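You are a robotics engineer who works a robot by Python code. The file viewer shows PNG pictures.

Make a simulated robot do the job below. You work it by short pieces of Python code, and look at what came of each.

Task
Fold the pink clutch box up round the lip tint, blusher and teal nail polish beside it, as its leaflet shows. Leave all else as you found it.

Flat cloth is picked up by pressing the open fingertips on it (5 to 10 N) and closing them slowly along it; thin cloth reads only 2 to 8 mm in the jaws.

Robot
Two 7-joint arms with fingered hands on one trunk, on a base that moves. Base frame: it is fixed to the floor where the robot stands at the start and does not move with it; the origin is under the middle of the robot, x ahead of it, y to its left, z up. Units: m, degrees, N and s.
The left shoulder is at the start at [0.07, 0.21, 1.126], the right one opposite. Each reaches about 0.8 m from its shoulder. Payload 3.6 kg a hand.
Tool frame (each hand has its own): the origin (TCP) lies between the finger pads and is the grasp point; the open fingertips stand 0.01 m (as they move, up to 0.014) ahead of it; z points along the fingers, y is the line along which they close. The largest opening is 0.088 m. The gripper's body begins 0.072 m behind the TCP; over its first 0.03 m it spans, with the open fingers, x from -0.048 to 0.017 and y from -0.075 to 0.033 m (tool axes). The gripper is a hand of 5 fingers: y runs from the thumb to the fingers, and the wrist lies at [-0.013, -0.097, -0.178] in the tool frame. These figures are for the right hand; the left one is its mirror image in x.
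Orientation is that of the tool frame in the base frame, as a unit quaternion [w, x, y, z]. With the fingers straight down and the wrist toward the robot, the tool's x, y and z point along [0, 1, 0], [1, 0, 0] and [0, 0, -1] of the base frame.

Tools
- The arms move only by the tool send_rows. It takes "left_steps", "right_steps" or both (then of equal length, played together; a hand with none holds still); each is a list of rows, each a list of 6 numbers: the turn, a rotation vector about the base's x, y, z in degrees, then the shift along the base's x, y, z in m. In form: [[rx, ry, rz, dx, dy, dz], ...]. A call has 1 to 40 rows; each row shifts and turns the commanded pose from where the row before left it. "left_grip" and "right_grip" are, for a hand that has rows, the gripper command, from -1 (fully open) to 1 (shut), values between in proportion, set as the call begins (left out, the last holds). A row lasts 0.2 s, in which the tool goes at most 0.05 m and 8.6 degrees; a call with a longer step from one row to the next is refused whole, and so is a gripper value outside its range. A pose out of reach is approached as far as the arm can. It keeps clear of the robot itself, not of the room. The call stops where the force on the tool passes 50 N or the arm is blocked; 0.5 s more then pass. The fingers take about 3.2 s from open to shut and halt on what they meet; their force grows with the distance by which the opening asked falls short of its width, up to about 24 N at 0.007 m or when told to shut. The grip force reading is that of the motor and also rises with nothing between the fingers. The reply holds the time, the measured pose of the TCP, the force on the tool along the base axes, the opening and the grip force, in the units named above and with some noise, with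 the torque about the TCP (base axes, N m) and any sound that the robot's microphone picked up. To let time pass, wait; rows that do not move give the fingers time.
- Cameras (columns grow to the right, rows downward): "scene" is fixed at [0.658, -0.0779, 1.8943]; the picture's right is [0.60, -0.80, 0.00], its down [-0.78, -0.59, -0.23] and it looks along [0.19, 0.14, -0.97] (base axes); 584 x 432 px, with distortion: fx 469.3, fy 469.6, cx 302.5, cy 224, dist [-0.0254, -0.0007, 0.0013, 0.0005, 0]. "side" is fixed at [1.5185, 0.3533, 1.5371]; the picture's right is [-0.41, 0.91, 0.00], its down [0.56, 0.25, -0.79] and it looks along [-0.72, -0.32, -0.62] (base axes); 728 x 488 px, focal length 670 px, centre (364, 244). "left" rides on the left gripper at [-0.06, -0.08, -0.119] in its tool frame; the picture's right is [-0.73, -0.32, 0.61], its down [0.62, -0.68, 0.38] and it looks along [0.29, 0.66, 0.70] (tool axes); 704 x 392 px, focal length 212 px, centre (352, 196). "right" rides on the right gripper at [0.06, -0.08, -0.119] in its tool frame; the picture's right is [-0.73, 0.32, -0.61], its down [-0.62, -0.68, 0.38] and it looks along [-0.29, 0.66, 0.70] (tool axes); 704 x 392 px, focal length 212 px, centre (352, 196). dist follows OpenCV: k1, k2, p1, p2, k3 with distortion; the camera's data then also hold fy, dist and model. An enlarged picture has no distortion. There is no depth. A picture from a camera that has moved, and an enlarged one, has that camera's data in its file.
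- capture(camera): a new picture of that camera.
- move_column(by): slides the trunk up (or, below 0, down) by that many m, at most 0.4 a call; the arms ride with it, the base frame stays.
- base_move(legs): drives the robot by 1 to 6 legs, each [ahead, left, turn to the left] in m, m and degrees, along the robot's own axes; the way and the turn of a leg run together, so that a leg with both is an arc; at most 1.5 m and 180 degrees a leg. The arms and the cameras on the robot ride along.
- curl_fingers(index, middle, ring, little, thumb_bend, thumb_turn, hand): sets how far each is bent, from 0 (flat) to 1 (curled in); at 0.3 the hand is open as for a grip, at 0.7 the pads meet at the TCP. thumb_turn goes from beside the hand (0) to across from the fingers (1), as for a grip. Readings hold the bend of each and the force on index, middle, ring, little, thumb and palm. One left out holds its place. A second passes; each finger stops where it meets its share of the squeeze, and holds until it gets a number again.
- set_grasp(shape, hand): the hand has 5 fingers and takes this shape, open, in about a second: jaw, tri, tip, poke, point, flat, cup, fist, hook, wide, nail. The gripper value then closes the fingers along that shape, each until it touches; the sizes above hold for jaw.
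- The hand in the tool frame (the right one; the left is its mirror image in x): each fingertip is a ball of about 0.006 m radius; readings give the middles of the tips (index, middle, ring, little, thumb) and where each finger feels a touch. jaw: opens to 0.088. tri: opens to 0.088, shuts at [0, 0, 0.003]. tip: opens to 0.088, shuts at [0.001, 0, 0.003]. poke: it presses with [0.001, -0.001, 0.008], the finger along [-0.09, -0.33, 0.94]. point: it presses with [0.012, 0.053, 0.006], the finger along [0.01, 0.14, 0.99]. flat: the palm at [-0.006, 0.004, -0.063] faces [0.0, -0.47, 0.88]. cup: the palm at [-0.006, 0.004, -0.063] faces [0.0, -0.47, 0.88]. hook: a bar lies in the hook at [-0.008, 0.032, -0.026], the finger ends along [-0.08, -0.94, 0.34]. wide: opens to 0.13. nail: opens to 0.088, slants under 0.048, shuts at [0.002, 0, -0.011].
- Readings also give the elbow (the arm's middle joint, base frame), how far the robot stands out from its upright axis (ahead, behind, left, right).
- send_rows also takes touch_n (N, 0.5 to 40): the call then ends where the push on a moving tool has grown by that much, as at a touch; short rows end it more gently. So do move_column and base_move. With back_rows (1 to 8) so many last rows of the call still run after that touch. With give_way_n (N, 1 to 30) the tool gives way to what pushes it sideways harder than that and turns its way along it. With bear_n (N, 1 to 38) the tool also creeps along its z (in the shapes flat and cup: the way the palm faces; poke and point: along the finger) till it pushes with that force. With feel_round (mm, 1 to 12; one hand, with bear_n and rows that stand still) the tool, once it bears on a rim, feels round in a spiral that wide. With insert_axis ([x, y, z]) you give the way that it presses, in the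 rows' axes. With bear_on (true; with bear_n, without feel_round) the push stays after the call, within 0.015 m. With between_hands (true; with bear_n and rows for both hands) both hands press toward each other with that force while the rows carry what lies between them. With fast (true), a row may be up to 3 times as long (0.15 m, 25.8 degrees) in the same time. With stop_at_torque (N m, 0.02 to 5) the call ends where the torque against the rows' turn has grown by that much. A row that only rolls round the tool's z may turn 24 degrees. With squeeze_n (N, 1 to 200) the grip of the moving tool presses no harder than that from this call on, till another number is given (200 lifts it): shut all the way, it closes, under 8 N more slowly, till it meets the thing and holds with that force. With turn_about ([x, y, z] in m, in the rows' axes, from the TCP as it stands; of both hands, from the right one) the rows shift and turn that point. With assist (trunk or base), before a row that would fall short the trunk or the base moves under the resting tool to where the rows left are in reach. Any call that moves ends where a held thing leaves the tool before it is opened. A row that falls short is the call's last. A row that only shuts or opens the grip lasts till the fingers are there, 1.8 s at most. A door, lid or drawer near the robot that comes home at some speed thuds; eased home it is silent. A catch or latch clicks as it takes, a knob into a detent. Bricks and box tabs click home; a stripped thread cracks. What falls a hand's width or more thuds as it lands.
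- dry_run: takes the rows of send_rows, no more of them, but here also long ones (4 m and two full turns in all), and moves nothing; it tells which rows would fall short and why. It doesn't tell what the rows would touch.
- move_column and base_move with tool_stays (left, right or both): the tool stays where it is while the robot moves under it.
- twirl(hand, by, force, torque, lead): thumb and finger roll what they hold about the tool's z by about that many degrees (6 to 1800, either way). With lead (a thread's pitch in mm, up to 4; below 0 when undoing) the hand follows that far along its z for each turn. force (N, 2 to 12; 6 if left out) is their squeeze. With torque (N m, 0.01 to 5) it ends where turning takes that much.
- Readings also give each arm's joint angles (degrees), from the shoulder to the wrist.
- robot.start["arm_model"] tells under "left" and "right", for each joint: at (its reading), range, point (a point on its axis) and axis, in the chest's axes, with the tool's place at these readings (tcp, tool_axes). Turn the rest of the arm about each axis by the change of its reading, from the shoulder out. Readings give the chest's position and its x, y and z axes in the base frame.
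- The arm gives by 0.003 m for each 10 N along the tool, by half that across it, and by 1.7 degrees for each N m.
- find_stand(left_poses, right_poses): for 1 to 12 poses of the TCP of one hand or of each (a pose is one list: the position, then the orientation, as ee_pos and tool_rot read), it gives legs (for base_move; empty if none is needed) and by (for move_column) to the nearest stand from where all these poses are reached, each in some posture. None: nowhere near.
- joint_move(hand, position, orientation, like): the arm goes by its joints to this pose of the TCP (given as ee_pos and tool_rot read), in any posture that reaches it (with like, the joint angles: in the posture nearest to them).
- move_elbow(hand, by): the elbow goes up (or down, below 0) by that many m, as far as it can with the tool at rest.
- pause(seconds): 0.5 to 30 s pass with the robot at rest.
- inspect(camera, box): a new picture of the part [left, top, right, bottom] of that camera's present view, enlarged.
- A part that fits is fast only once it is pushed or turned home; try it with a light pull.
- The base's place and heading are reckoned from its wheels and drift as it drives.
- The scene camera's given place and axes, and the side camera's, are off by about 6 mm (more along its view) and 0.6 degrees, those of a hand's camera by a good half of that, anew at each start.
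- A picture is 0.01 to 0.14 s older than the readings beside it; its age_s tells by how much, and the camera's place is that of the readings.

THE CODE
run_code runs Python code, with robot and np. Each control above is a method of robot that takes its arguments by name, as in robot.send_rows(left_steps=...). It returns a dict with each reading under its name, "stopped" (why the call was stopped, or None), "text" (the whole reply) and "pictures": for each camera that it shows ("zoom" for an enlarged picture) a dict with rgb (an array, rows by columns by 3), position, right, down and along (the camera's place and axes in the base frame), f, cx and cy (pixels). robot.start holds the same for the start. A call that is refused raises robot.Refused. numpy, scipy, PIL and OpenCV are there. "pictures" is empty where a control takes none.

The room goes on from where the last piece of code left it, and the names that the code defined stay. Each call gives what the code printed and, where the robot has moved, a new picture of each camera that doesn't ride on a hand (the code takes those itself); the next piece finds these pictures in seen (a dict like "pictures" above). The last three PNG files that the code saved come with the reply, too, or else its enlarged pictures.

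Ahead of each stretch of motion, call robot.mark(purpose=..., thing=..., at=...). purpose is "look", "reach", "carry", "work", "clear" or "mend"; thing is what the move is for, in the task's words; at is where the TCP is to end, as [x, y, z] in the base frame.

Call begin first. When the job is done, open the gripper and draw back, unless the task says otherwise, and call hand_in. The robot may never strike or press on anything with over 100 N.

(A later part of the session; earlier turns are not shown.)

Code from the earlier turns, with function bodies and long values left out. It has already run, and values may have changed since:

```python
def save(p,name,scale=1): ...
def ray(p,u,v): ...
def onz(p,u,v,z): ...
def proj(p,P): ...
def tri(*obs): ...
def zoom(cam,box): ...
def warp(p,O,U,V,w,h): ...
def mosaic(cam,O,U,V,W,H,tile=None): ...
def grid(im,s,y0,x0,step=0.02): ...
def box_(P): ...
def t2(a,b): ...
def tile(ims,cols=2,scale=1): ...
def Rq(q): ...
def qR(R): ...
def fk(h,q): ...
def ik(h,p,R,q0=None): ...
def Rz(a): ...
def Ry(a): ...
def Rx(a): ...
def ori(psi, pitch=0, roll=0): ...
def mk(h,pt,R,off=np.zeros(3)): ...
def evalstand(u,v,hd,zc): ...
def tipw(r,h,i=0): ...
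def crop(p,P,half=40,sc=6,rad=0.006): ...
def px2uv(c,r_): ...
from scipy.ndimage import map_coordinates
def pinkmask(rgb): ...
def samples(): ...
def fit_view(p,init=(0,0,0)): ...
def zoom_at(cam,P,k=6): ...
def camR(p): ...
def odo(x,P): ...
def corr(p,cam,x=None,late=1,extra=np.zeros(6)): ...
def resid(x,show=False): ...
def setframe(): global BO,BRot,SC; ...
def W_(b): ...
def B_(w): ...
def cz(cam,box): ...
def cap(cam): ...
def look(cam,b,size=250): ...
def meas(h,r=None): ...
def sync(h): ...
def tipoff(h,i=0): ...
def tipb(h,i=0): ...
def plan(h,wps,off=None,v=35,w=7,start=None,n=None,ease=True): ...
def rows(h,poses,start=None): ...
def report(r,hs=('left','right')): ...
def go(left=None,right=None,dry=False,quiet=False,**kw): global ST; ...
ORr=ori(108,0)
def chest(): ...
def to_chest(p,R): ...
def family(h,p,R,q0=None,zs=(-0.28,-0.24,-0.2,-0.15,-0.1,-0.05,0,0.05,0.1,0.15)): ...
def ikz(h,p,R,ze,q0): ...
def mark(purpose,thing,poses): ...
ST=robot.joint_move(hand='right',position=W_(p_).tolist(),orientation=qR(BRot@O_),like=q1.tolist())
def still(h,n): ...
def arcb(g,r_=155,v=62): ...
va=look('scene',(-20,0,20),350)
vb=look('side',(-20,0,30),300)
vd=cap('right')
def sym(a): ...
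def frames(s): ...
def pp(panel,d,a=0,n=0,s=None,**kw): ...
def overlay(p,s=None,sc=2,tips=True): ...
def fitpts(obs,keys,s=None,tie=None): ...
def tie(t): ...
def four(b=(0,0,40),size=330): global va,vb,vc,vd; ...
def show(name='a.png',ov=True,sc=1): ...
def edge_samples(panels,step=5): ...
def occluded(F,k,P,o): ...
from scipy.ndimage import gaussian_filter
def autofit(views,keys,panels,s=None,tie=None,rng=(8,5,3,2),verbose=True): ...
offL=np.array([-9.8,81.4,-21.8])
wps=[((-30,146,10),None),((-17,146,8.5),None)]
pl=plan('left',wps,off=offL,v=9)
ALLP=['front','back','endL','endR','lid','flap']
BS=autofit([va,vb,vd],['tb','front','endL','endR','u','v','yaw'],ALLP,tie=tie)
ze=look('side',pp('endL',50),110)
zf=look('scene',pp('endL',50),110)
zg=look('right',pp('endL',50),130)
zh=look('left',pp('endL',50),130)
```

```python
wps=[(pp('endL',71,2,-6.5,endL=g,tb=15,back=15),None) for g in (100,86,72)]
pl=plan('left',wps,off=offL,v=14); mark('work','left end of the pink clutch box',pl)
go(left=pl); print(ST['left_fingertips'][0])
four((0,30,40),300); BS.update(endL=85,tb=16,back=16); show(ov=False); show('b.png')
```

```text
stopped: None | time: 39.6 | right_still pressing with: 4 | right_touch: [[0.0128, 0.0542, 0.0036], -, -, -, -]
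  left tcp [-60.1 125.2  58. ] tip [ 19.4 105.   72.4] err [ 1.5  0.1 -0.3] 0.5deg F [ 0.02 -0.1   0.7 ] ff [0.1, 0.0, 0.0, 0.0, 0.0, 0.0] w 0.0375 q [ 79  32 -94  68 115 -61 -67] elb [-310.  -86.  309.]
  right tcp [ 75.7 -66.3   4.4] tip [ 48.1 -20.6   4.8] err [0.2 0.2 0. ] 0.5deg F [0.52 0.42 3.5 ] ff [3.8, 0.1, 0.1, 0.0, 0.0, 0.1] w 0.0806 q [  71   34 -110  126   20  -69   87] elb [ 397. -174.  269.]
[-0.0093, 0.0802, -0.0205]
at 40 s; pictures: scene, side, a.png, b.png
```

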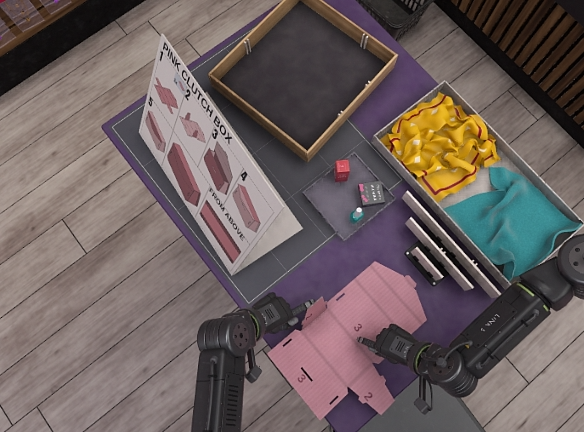

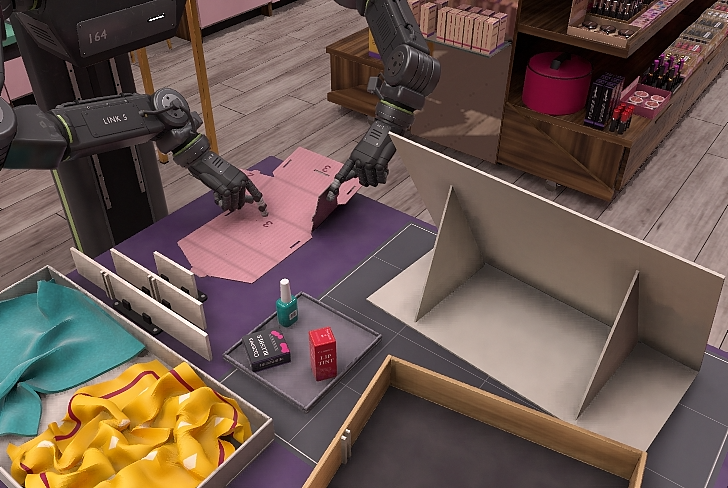

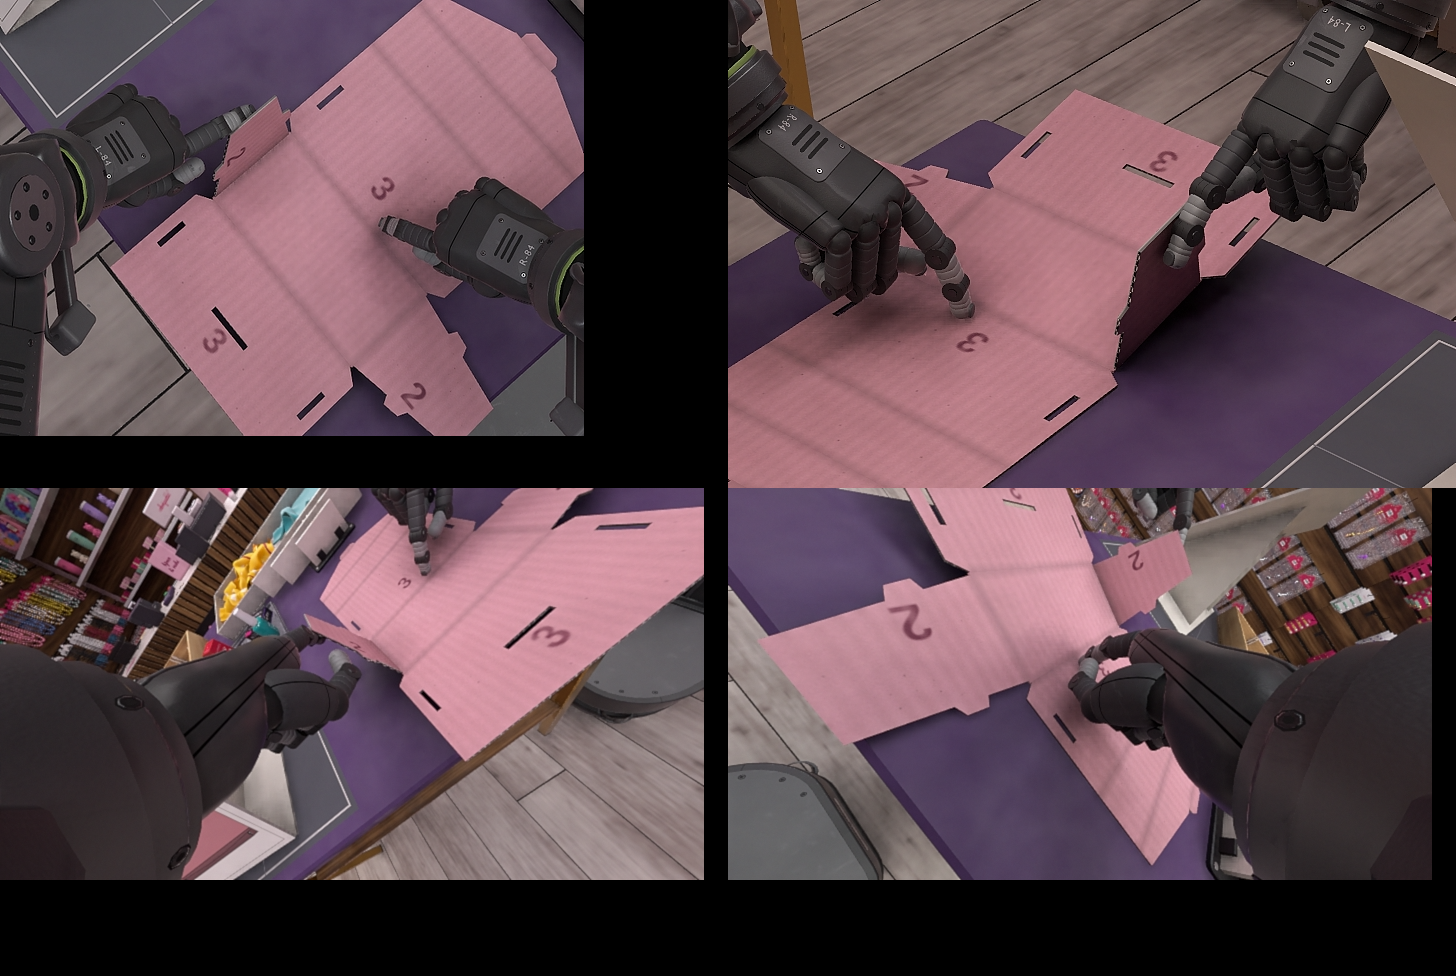

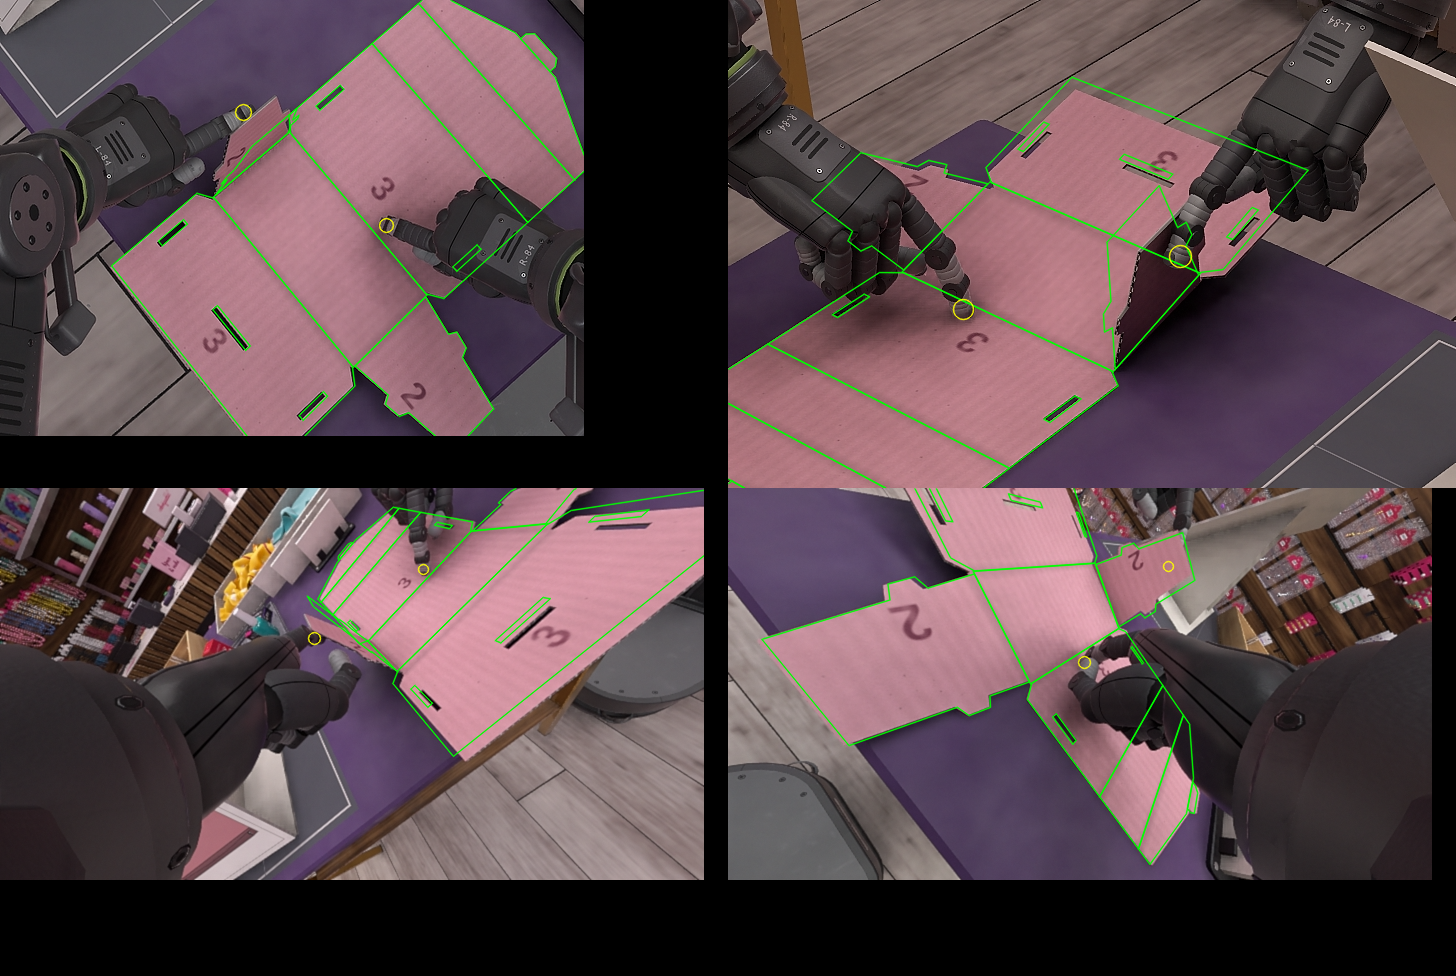

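```python
four((0,30,40),300); BS.update(endL=73,tb=12.5,back=12.5)
ze=look('side',pp('endL',50),110); zf=look('scene',pp('endL',50),110); zg=look('right',pp('endL',50),130); zh=look('left',pp('endL',60),100)
BS=autofit([va,vb,vd,ze,zf],['tb','front','endL','endR','u','v','yaw'],ALLP,tie=tie)
tile([overlay(p,sc=1) for p in (ze,zf,zg,zh)]).save('a.png'); tile([ze,zf,zg,zh]).save('b.png')
```

```text
n {(0, 'front'): 53, (0, 'back'): 22, (0, 'endL'): 42, (0, 'endR'): 35, (0, 'lid'): 15, (0, 'flap'): 15, (1, 'front'): 52, (1, 'back'): 29, (1, 'endL'): 4, (1, 'endR'): 16, (1, 'lid'): 6, (2, 'front'): 21, (2, 'back'): 21, (2, 'endL'): 30, (2, 'endR'): 19, (2, 'lid'): 9, (2, 'flap'): 16, (3, 'front'): 22, (3, 'back'): 4, (3, 'endL'): 8, (3, 'endR'): 2, (4, 'front'): 12, (4, 'back'): 17, (4, 'endL'): 42, (4, 'lid'): 2} med res 0.23
{'u': 1.1, 'v': 0.8, 'yaw': -1.0, 'tb': 12.7, 'tf': 0, 'endL': 74.5, 'endR': -0.2, 'front': 0.7, 'back': 12.7, 'lid': 0, 'flap': 0, 'tab': 0}
at 40 s; pictures: a.png, b.png
```

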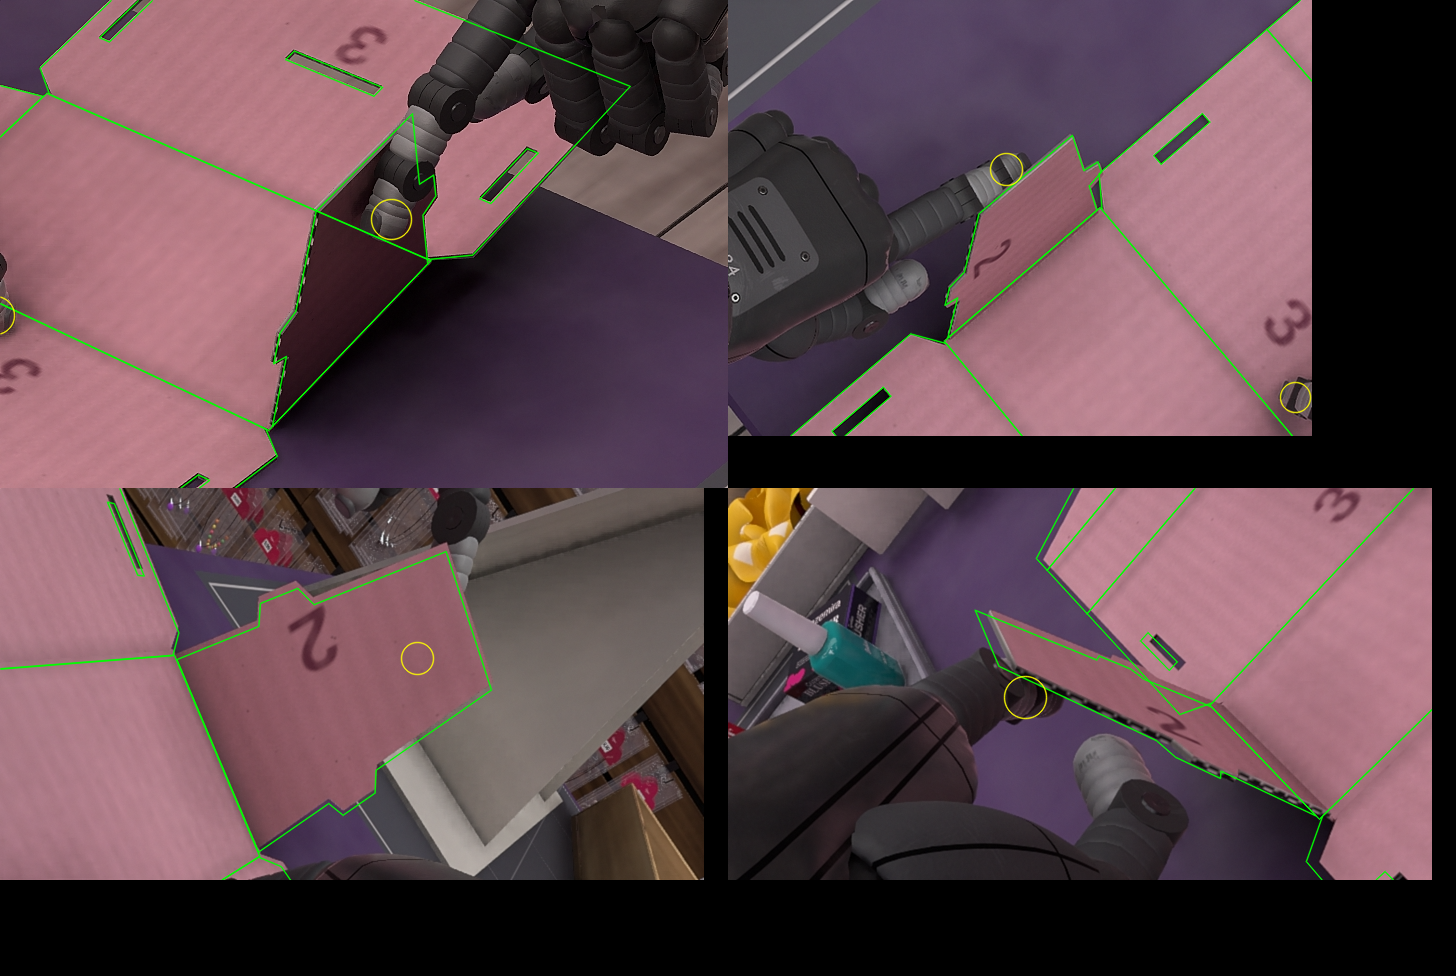

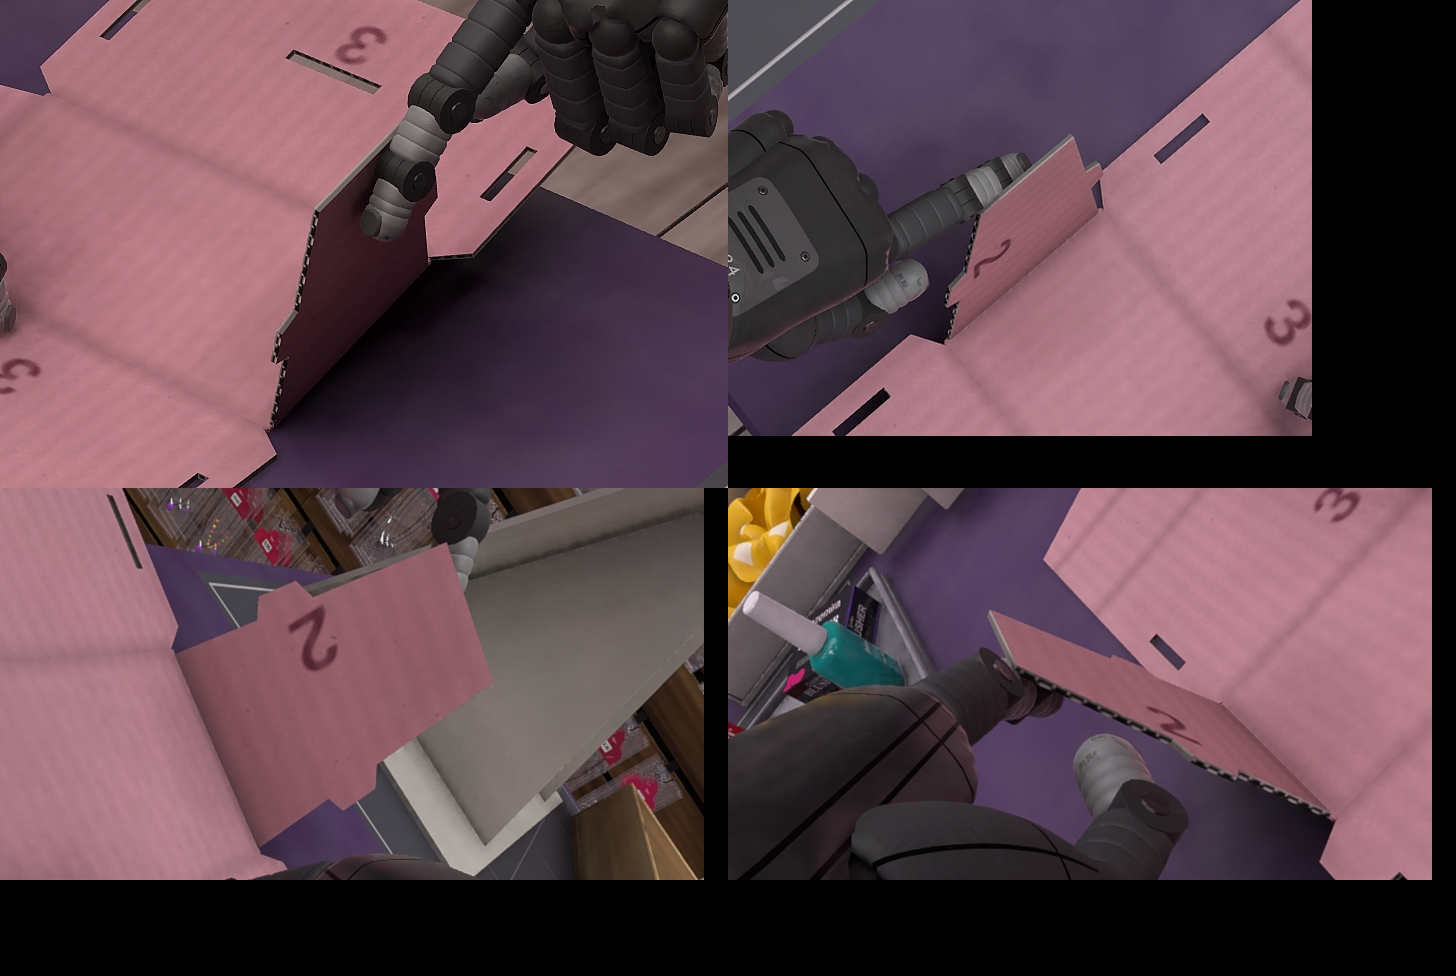

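```python
wps=[(pp('endL',71,2,-6.5,endL=g,tb=14,back=14),None) for g in (60,48)]
pl=plan('left',wps,off=offL,v=12); mark('work','left end of the pink clutch box',pl)
go(left=pl); print(ST['left_fingertips'][0])
def scan(views,key,vals,panels,tie=None):
    ES=edge_samples(panels); best=[]
    chans=[gaussian_filter(p['rgb'][...,0].astype(float)*1.5-p['rgb'][...,1]*0.6-p['rgb'][...,2]*0.6,1.0) for p in views]
    gr=[np.hypot(*np.gradient(c)) for c in chans]
    for v_ in vals:
        s={**BS,key:v_}
        if tie: tie(s)
        F=frames(s); P=W_(np.array([F[k][0]+F[k][1]@np.r_[q,0] for k,q,t in ES])); sc=0
        for p,g in zip(views,gr):
            uv=proj(p,P); sc+=np.minimum(map_coordinates(g,[uv[:,1]-.5,uv[:,0]-.5],order=1),15).sum()
        best.append(sc)
    v_=float(vals[int(np.argmax(best))]); BS[key]=v_
    if tie: tie(BS)
    return v_
four((0,30,40),300); ze=look('side',pp('endL',50),130); zf=look('scene',pp('endL',50),130)
print(scan([va,vb,zf],'endL',np.arange(40,90,1.0),['endL']))
BS=autofit([va,vb,ze,zf],['tb','front','endL','endR','u','v','yaw'],ALLP,tie=tie)
tile([overlay(p,sc=1) for p in (ze,zf,va,vb)]).save('a.png')
```

```text
stopped: None | time: 41.2 | right_still pressing with: 4 | right_touch: [[0.0121, 0.0542, 0.0041], -, -, -, -]
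  left tcp [-64.2 150.4  41.1] tip [ 15.5 130.1  55.7] err [ 2.2  1.  -0.3] 0.6deg F [0.54 0.32 0.1 ] ff [0.1, 0.0, 0.0, 0.1, 0.1, 0.1] w 0.0373 q [ 76  27 -92  56 117 -64 -74] elb [-282.  -79.  295.]
  right tcp [ 75.7 -66.5   4.4] tip [ 48.2 -20.    4.7] err [0.2 0.  0. ] 0.5deg F [-0.56  0.7   3.9 ] ff [3.9, 0.0, 0.0, 0.0, 0.1, 0.0] w 0.0001 q [  71   34 -110  126   20  -69   87] elb [ 397. -174.  269.]
[-0.0096, 0.0803, -0.0208]
60.0
n {(0, 'front'): 52, (0, 'back'): 23, (0, 'endL'): 44, (0, 'endR'): 35, (0, 'lid'): 15, (0, 'flap'): 15, (1, 'front'): 49, (1, 'back'): 29, (1, 'endL'): 4, (1, 'endR'): 16, (1, 'lid'): 6, (2, 'front'): 20, (2, 'back'): 4, (2, 'endL'): 4, (2, 'endR'): 3, (3, 'front'): 12, (3, 'back'): 18, (3, 'endL'): 44, (3, 'lid'): 2} med res 0.22
{'u': 1.1, 'v': 0.8, 'yaw': -1.0, 'tb': 12.8, 'tf': 0, 'endL': 59.2, 'endR': -0.1, 'front': 0.8, 'back': 12.8, 'lid': 0, 'flap': 0, 'tab': 0}
at 41 s; pictures: scene, side, a.png
```

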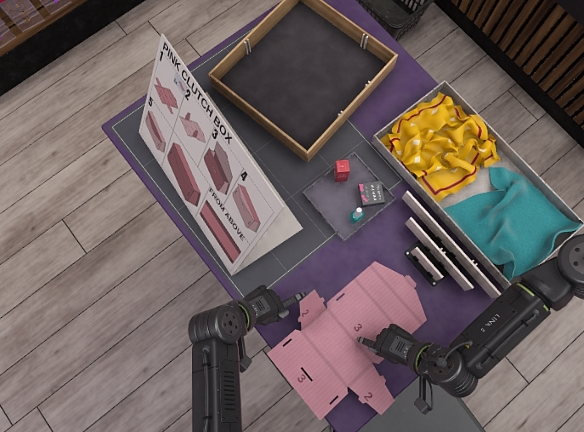

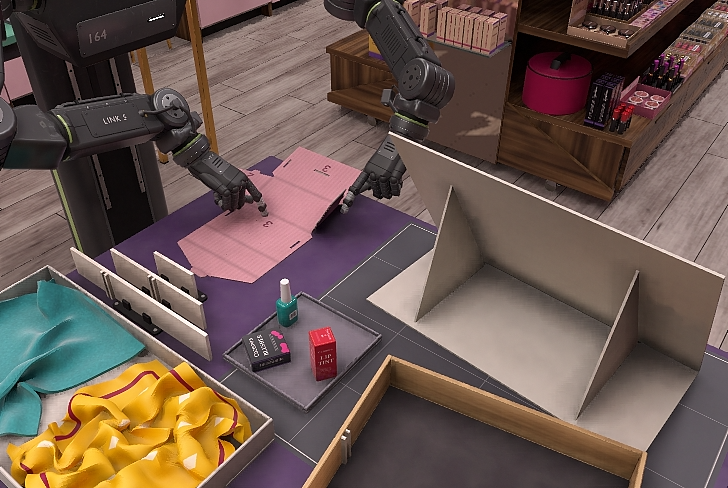

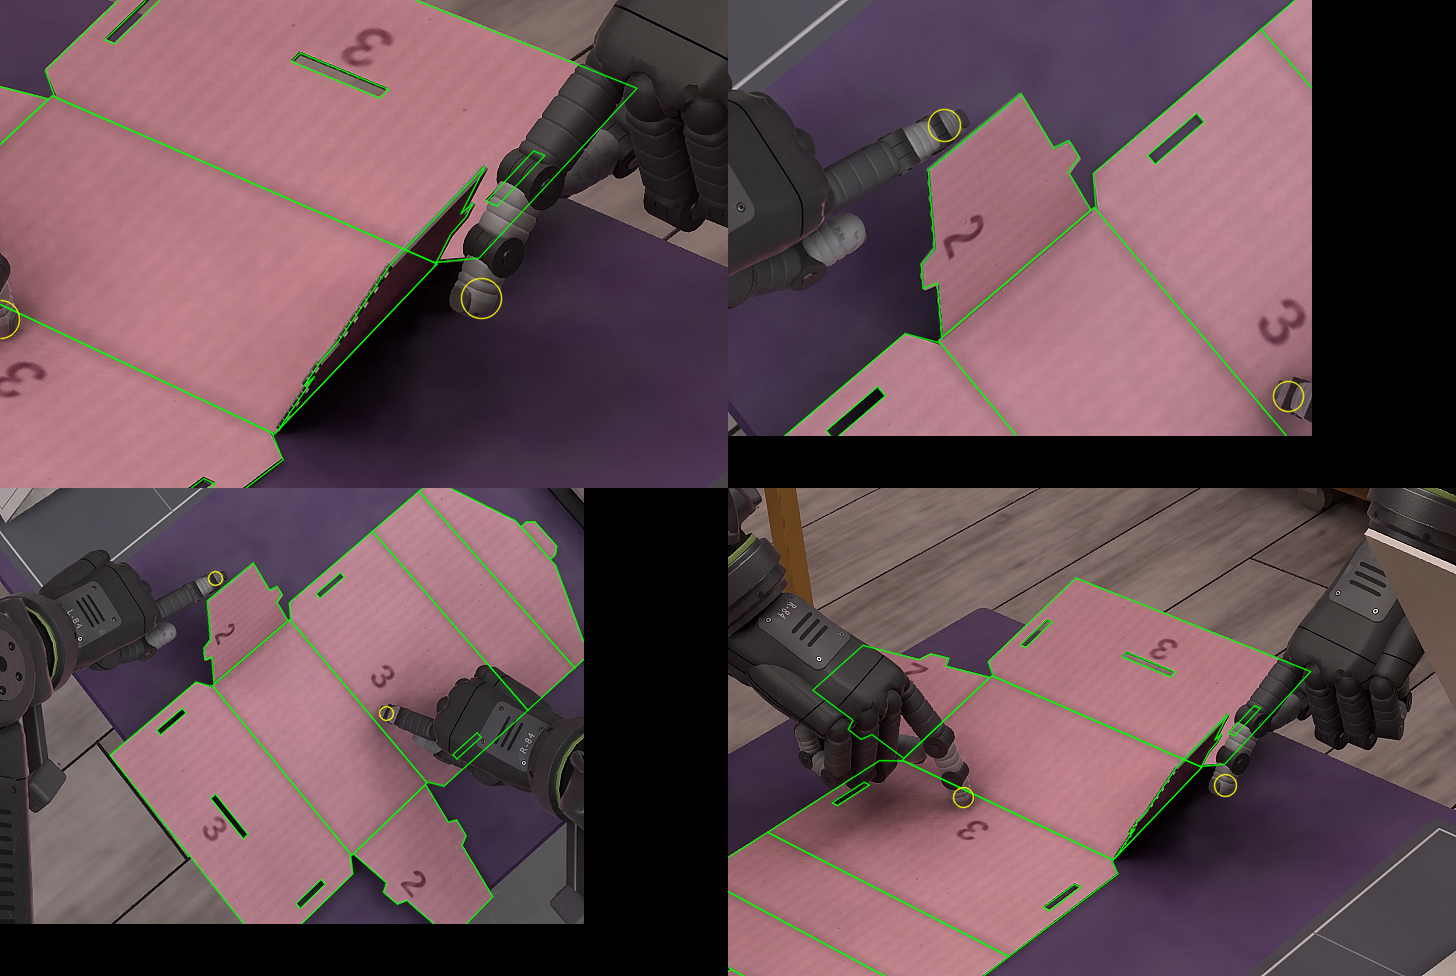

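```python
ST=robot.set_grasp(shape='point',hand='left'); report(ST); print(ST['left_fingertips'],ST['left_bend'])
four((0,30,40),300); ze=look('side',pp('endL',50),130); zf=look('scene',pp('endL',50),130)
BS=autofit([va,vb,ze,zf],['tb','front','endL','endR','u','v','yaw'],ALLP,tie=tie)
offLP=np.array([-11.5,53.1,0.0]); offRP=np.array([11.5,53.1,0.0])
wps=[(pp('endL',68,3,-14,endL=56),ori(-10,22,-8))]
for g in (70,85,100,115,130,145,160): wps.append((pp('endL',68,2,-6.4,endL=g),ori(-10+10*(g-56)/104,22-14*(g-56)/104,-8+8*(g-56)/104)))
print(np.array([w[0] for w in wps]).round(1)); print(ori(-10,22,-8)@[0,.14,.99], ori(-10,22,-8)@[0,.5,.86])
pl=plan('left',wps,off=offLP,v=12); go(left=pl,dry=True)
```

```text
stopped: None | time: 42.8 | right_still pressing with: 4 | right_touch: [[0.0128, 0.0536, 0.0033], -, -, -, -]
  left tcp [-64.2 150.4  41. ] tip [-12.4 131.3  37.7] err [ 2.2  1.  -0.4] 0.6deg F [-0.27 -0.16  0.9 ] ff [0.1, 0.0, 0.1, 0.0, 0.0, 0.0] w 0.0 q [ 76  27 -92  56 117 -64 -74] elb [-282.  -79.  295.]
  right tcp [ 75.7 -66.5   4.4] tip [ 48.2 -20.    4.7] err [0.2 0.  0. ] 0.5deg F [0.  0.  4.3] ff [3.6, 0.1, 0.0, 0.0, 0.0, 0.1] w 0.0001 q [  71   34 -110  126   20  -69   87] elb [ 397. -174.  269.]
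[[-0.012, 0.0539, -0.0008], [0.0086, -0.0058, -0.043], [0.021, -0.0088, -0.0487], [0.0307, -0.0084, -0.0527], [-0.0156, 0.028, -0.022]] [0.28, 0.96, 0.97, 0.97, 1.0, 0.59]
n {(0, 'front'): 52, (0, 'back'): 23, (0, 'endL'): 44, (0, 'endR'): 35, (0, 'lid'): 15, (0, 'flap'): 15, (1, 'front'): 55, (1, 'back'): 29, (1, 'endL'): 4, (1, 'endR'): 16, (1, 'lid'): 6, (2, 'front'): 14, (2, 'back'): 6, (2, 'endL'): 2, (3, 'front'): 10, (3, 'back'): 18, (3, 'endL'): 44, (3, 'lid'): 2} med res 0.13
{'u': 1.1, 'v': 0.8, 'yaw': -1.0, 'tb': 12.8, 'tf': 0, 'endL': 59.1, 'endR': -0.1, 'front': 0.6, 'back': 12.8, 'lid': 0, 'flap': 0, 'tab': 0}
[[ 12.1 125.6  57.2]
 [ 15.7 105.2  69.8]
 [ 16.6  88.2  75.1]
 [ 16.5  70.4  76. ]
 [ 15.3  53.   72.4]
 [ 13.2  37.1  64.4]
 [ 10.4  23.9  52.8]
 [  6.9  14.3  38.2]]
[ 0.4721 -0.2056 -0.857 ] [ 0.7591 -0.2201 -0.6041]
16 rows: every row is in reach
left fingertips at the last pose, as now bent (base frame): [[0.699, -0.136, 0.898], [0.641, -0.103, 0.933], [0.639, -0.089, 0.938], [0.642, -0.08, 0.941], [0.671, -0.134, 0.917]]
at 43 s; pictures: scene, side, 170_zoom.png, 173_zoom.png, 174_zoom.png
```

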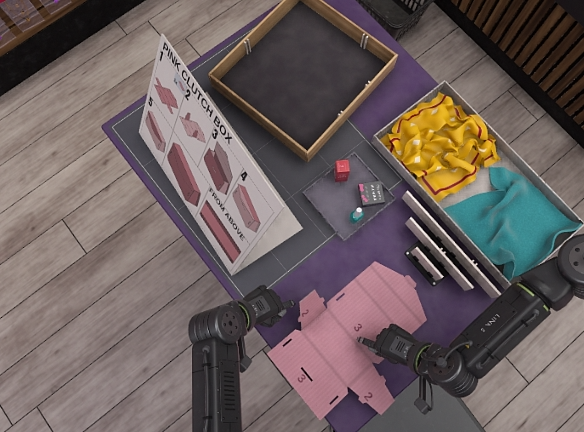

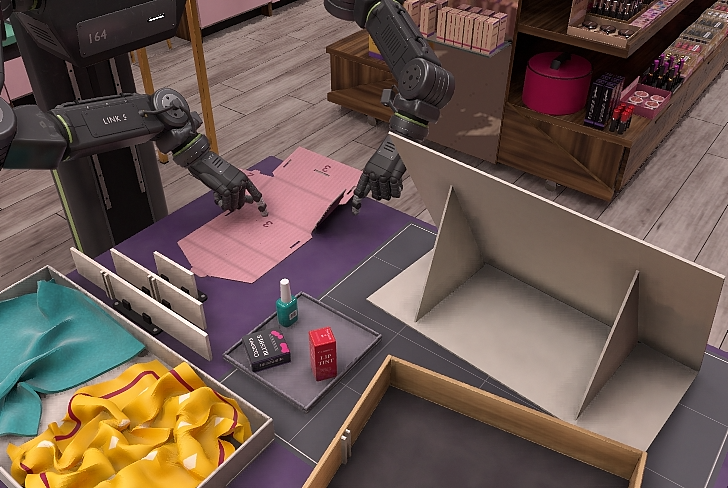

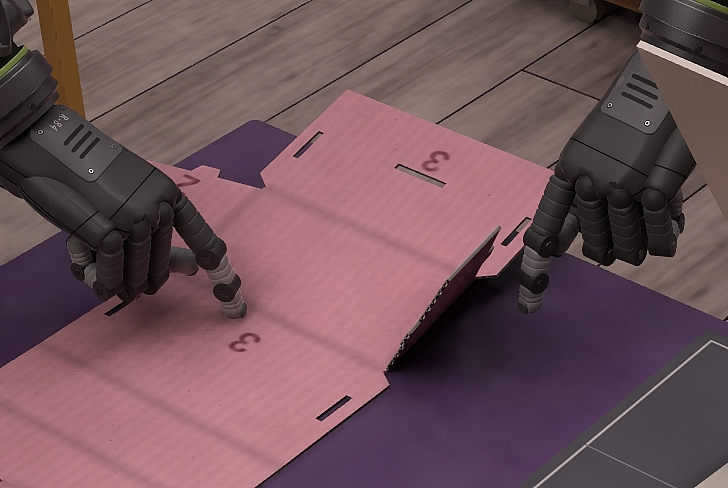

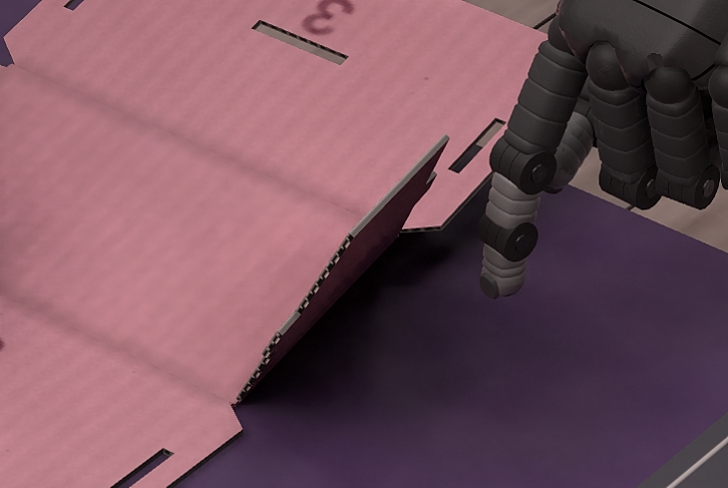

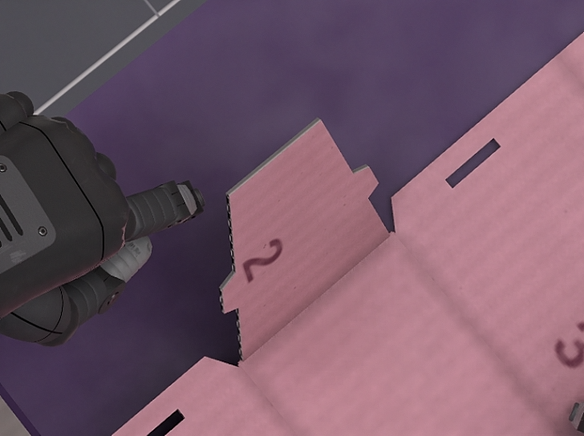

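```python
sync('right')
pr=plan('right',[((46,-22,22),ORr),((25,-36,27),None),((8,-44,20),None),((7,-45,8),None)],off=offRP,v=14); mark('reach','base of the pink clutch box',pr)
go(right=pr,dry=True)
go(right=pr); go(right=still('right',3),bear_n=4,bear_on=True)
four((20,0,30),340); BS.update(tb=0,back=13)
print(scan([va,vb],'back',np.arange(0,30,1.0),['back','lid','flap']))
BS=autofit([va,vb],['back','front','endL','u','v','yaw','lid'],ALLP); show()
```

```text
7 rows: every row is in reach
right fingertips at the last pose, as now bent (base frame): [[0.685, -0.194, 0.868], [0.71, -0.251, 0.917], [0.723, -0.251, 0.92], [0.733, -0.251, 0.924], [0.684, -0.221, 0.89]]
stopped: None | time: 44.7
  left tcp [-64.3 150.6  41.3] tip [-13.3 131.8  37.6] err [ 2.   1.2 -0.1] 0.6deg F [-0.27 -0.16 -0.4 ] ff [0.1, 0.0, 0.0, 0.0, 0.0, 0.1] w 0.0 q [ 76  27 -92  56 117 -64 -74] elb [-285.  -81.  299.]
  right tcp [ 33.4 -91.5   6.6] tip [  5.5 -45.3   6.2] err [-0.9  0.4 -1.4] 0.5deg F [-0.47 -0.2   0.8 ] ff [0.4, 0.0, 0.1, 0.1, 0.0, 0.0] w 0.0001 q [  72   25 -112  126   20  -76   93] elb [ 356. -146.  265.]
stopped: None | time: 45.5 | right_still pressing with: 4 | right_touch: [[0.012, 0.0534, 0.0036], -, -, -, -]
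  left tcp [-64.2 150.2  41.6] tip [-13.2 131.4  37.9] err [2.1 0.8 0.2] 0.6deg F [-0.03 -0.11 -0.32] ff [0.0, 0.0, 0.0, 0.1, 0.0, 0.0] w 0.0 q [ 76  27 -92  56 117 -64 -74] elb [-284.  -76.  300.]
  right tcp [ 34.  -90.6   6.2] tip [  6.  -44.3   6.1] err [-0.4  1.4 -1.8] 0.4deg F [-0.24 -0.56  1.46] ff [2.9, 0.0, 0.0, 0.0, 0.1, 0.0] w 0.0001 q [  72   25 -112  126   20  -76   93] elb [ 355. -146.  265.]
13.0
n {(0, 'front'): 70, (0, 'back'): 26, (0, 'endL'): 44, (0, 'endR'): 32, (0, 'lid'): 18, (0, 'flap'): 27, (1, 'front'): 53, (1, 'back'): 36, (1, 'endL'): 3, (1, 'endR'): 13, (1, 'lid'): 18, (1, 'flap'): 32} med res 0.02
{'u': 0.8, 'v': 0.5, 'yaw': -1.0, 'tb': 0, 'tf': 0, 'endL': 59.0, 'endR': -0.1, 'front': 0.8, 'back': 12.8, 'lid': 0.3, 'flap': 0, 'tab': 0}
at 46 s; pictures: scene, side, a.png
```

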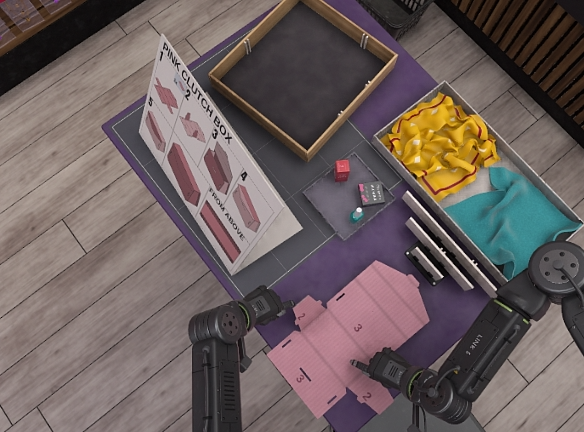

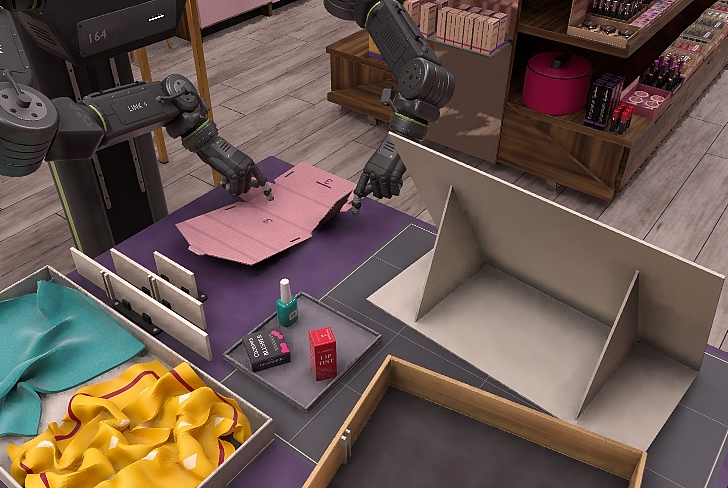

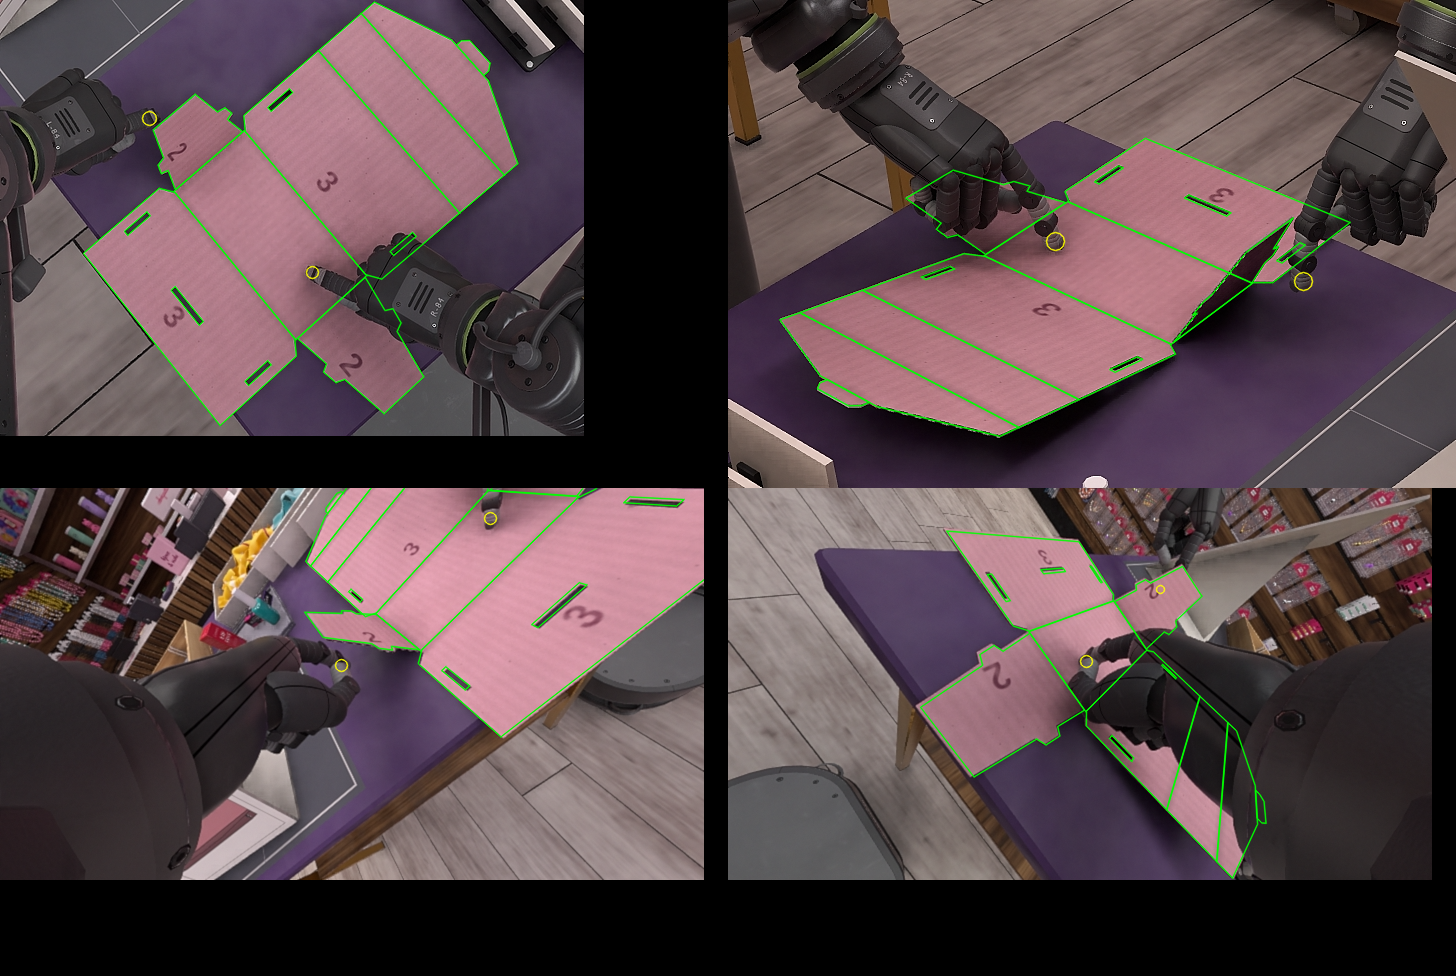

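```python
def oL(g): t=(g-56)/104; return ori(-10+8*t,22-14*t,-8+8*t)
wps=[(pp('endL',68,3,-14,endL=56),oL(56))]+[(pp('endL',68,1,-8 if g<90 else -6.4,endL=g),oL(g)) for g in (70,85,100,118)]
pl=plan('left',wps,off=offLP,v=13); 
pl2=plan('left',[(pp('endL',68,1,-6.4,endL=g),oL(g)) for g in (132,146,160)],off=offLP,v=5,start=pl[-1],ease=False)
mark('work','left end of the pink clutch box',pl2)
go(left=pl+[pl[-1]]*2); r=go(left=pl2+[pl2[-1]]*3,touch_n=2.5)
four((0,20,30),260); 
print(scan([va,vb,vd],'endL',np.arange(110,175,1.0),['endL']))
BS=autofit([va,vb],['back','front','endL','u','v','yaw'],ALLP); show(); show('b.png',ov=False)
```

```text
stopped: None | time: 48.7 | right_still pressing with: 4 | right_touch: [[0.013, 0.0543, 0.0034], -, -, -, -]
  left tcp [-47.   64.8  51.4] tip [ 3.  51.1 63.7] err [ 2.7 -0.2  0.7] 0.4deg F [ 0.3   0.49 -0.05] ff [0.3, 0.0, 0.0, 0.0, 0.0, 0.0] w 0.0808 q [ 72  44 -92  82 131 -50 -74] elb [-359. -118.  289.]
  right tcp [ 33.9 -92.    5. ] tip [  6.  -45.7   5. ] err [-0.1 -1.5 -1.2] 0.2deg F [0.37 0.34 4.32] ff [4.1, 0.0, 0.1, 0.0, 0.0, 0.1] w 0.0001 q [  72   25 -112  126   20  -76   93] elb [ 355. -148.  266.]
stopped: None | time: 52.0 | right_still pressing with: 4 | right_touch: [[0.0131, 0.0539, 0.0037], -, -, -, -]
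  left tcp [-49.2  28.2  21.4] tip [ 2.2 14.6 29.2] err [ 2.9  0.7 -1.3] 0.3deg F [0.02 0.13 0.42] ff [0.4, 0.0, 0.1, 0.1, 0.1, 0.0] w 0.0808 q [  75   48 -102   96  118  -36  -62] elb [-382. -129.  299.]
  right tcp [ 33.8 -92.    5.5] tip [  5.9 -46.6   5.6] err [-0.1 -1.4 -0.7] 0.2deg F [-0.12  0.96  3.71] ff [3.3, 0.0, 0.0, 0.0, 0.0, 0.0] w 0.0804 q [  72   25 -112  126   20  -76   93] elb [ 356. -147.  265.]
160.0
n {(0, 'front'): 35, (0, 'back'): 25, (0, 'endL'): 30, (0, 'endR'): 12, (0, 'lid'): 2, (1, 'front'): 52, (1, 'back'): 35, (1, 'endL'): 21, (1, 'endR'): 12, (1, 'lid'): 7, (1, 'flap'): 5} med res 0.24
{'u': 0.9, 'v': 0.5, 'yaw': -1.0, 'tb': 0, 'tf': 0, 'endL': 160.6, 'endR': -0.1, 'front': 0.8, 'back': 12.8, 'lid': 0.3, 'flap': 0, 'tab': 0}
at 52 s; pictures: scene, side, a.png, b.png
```

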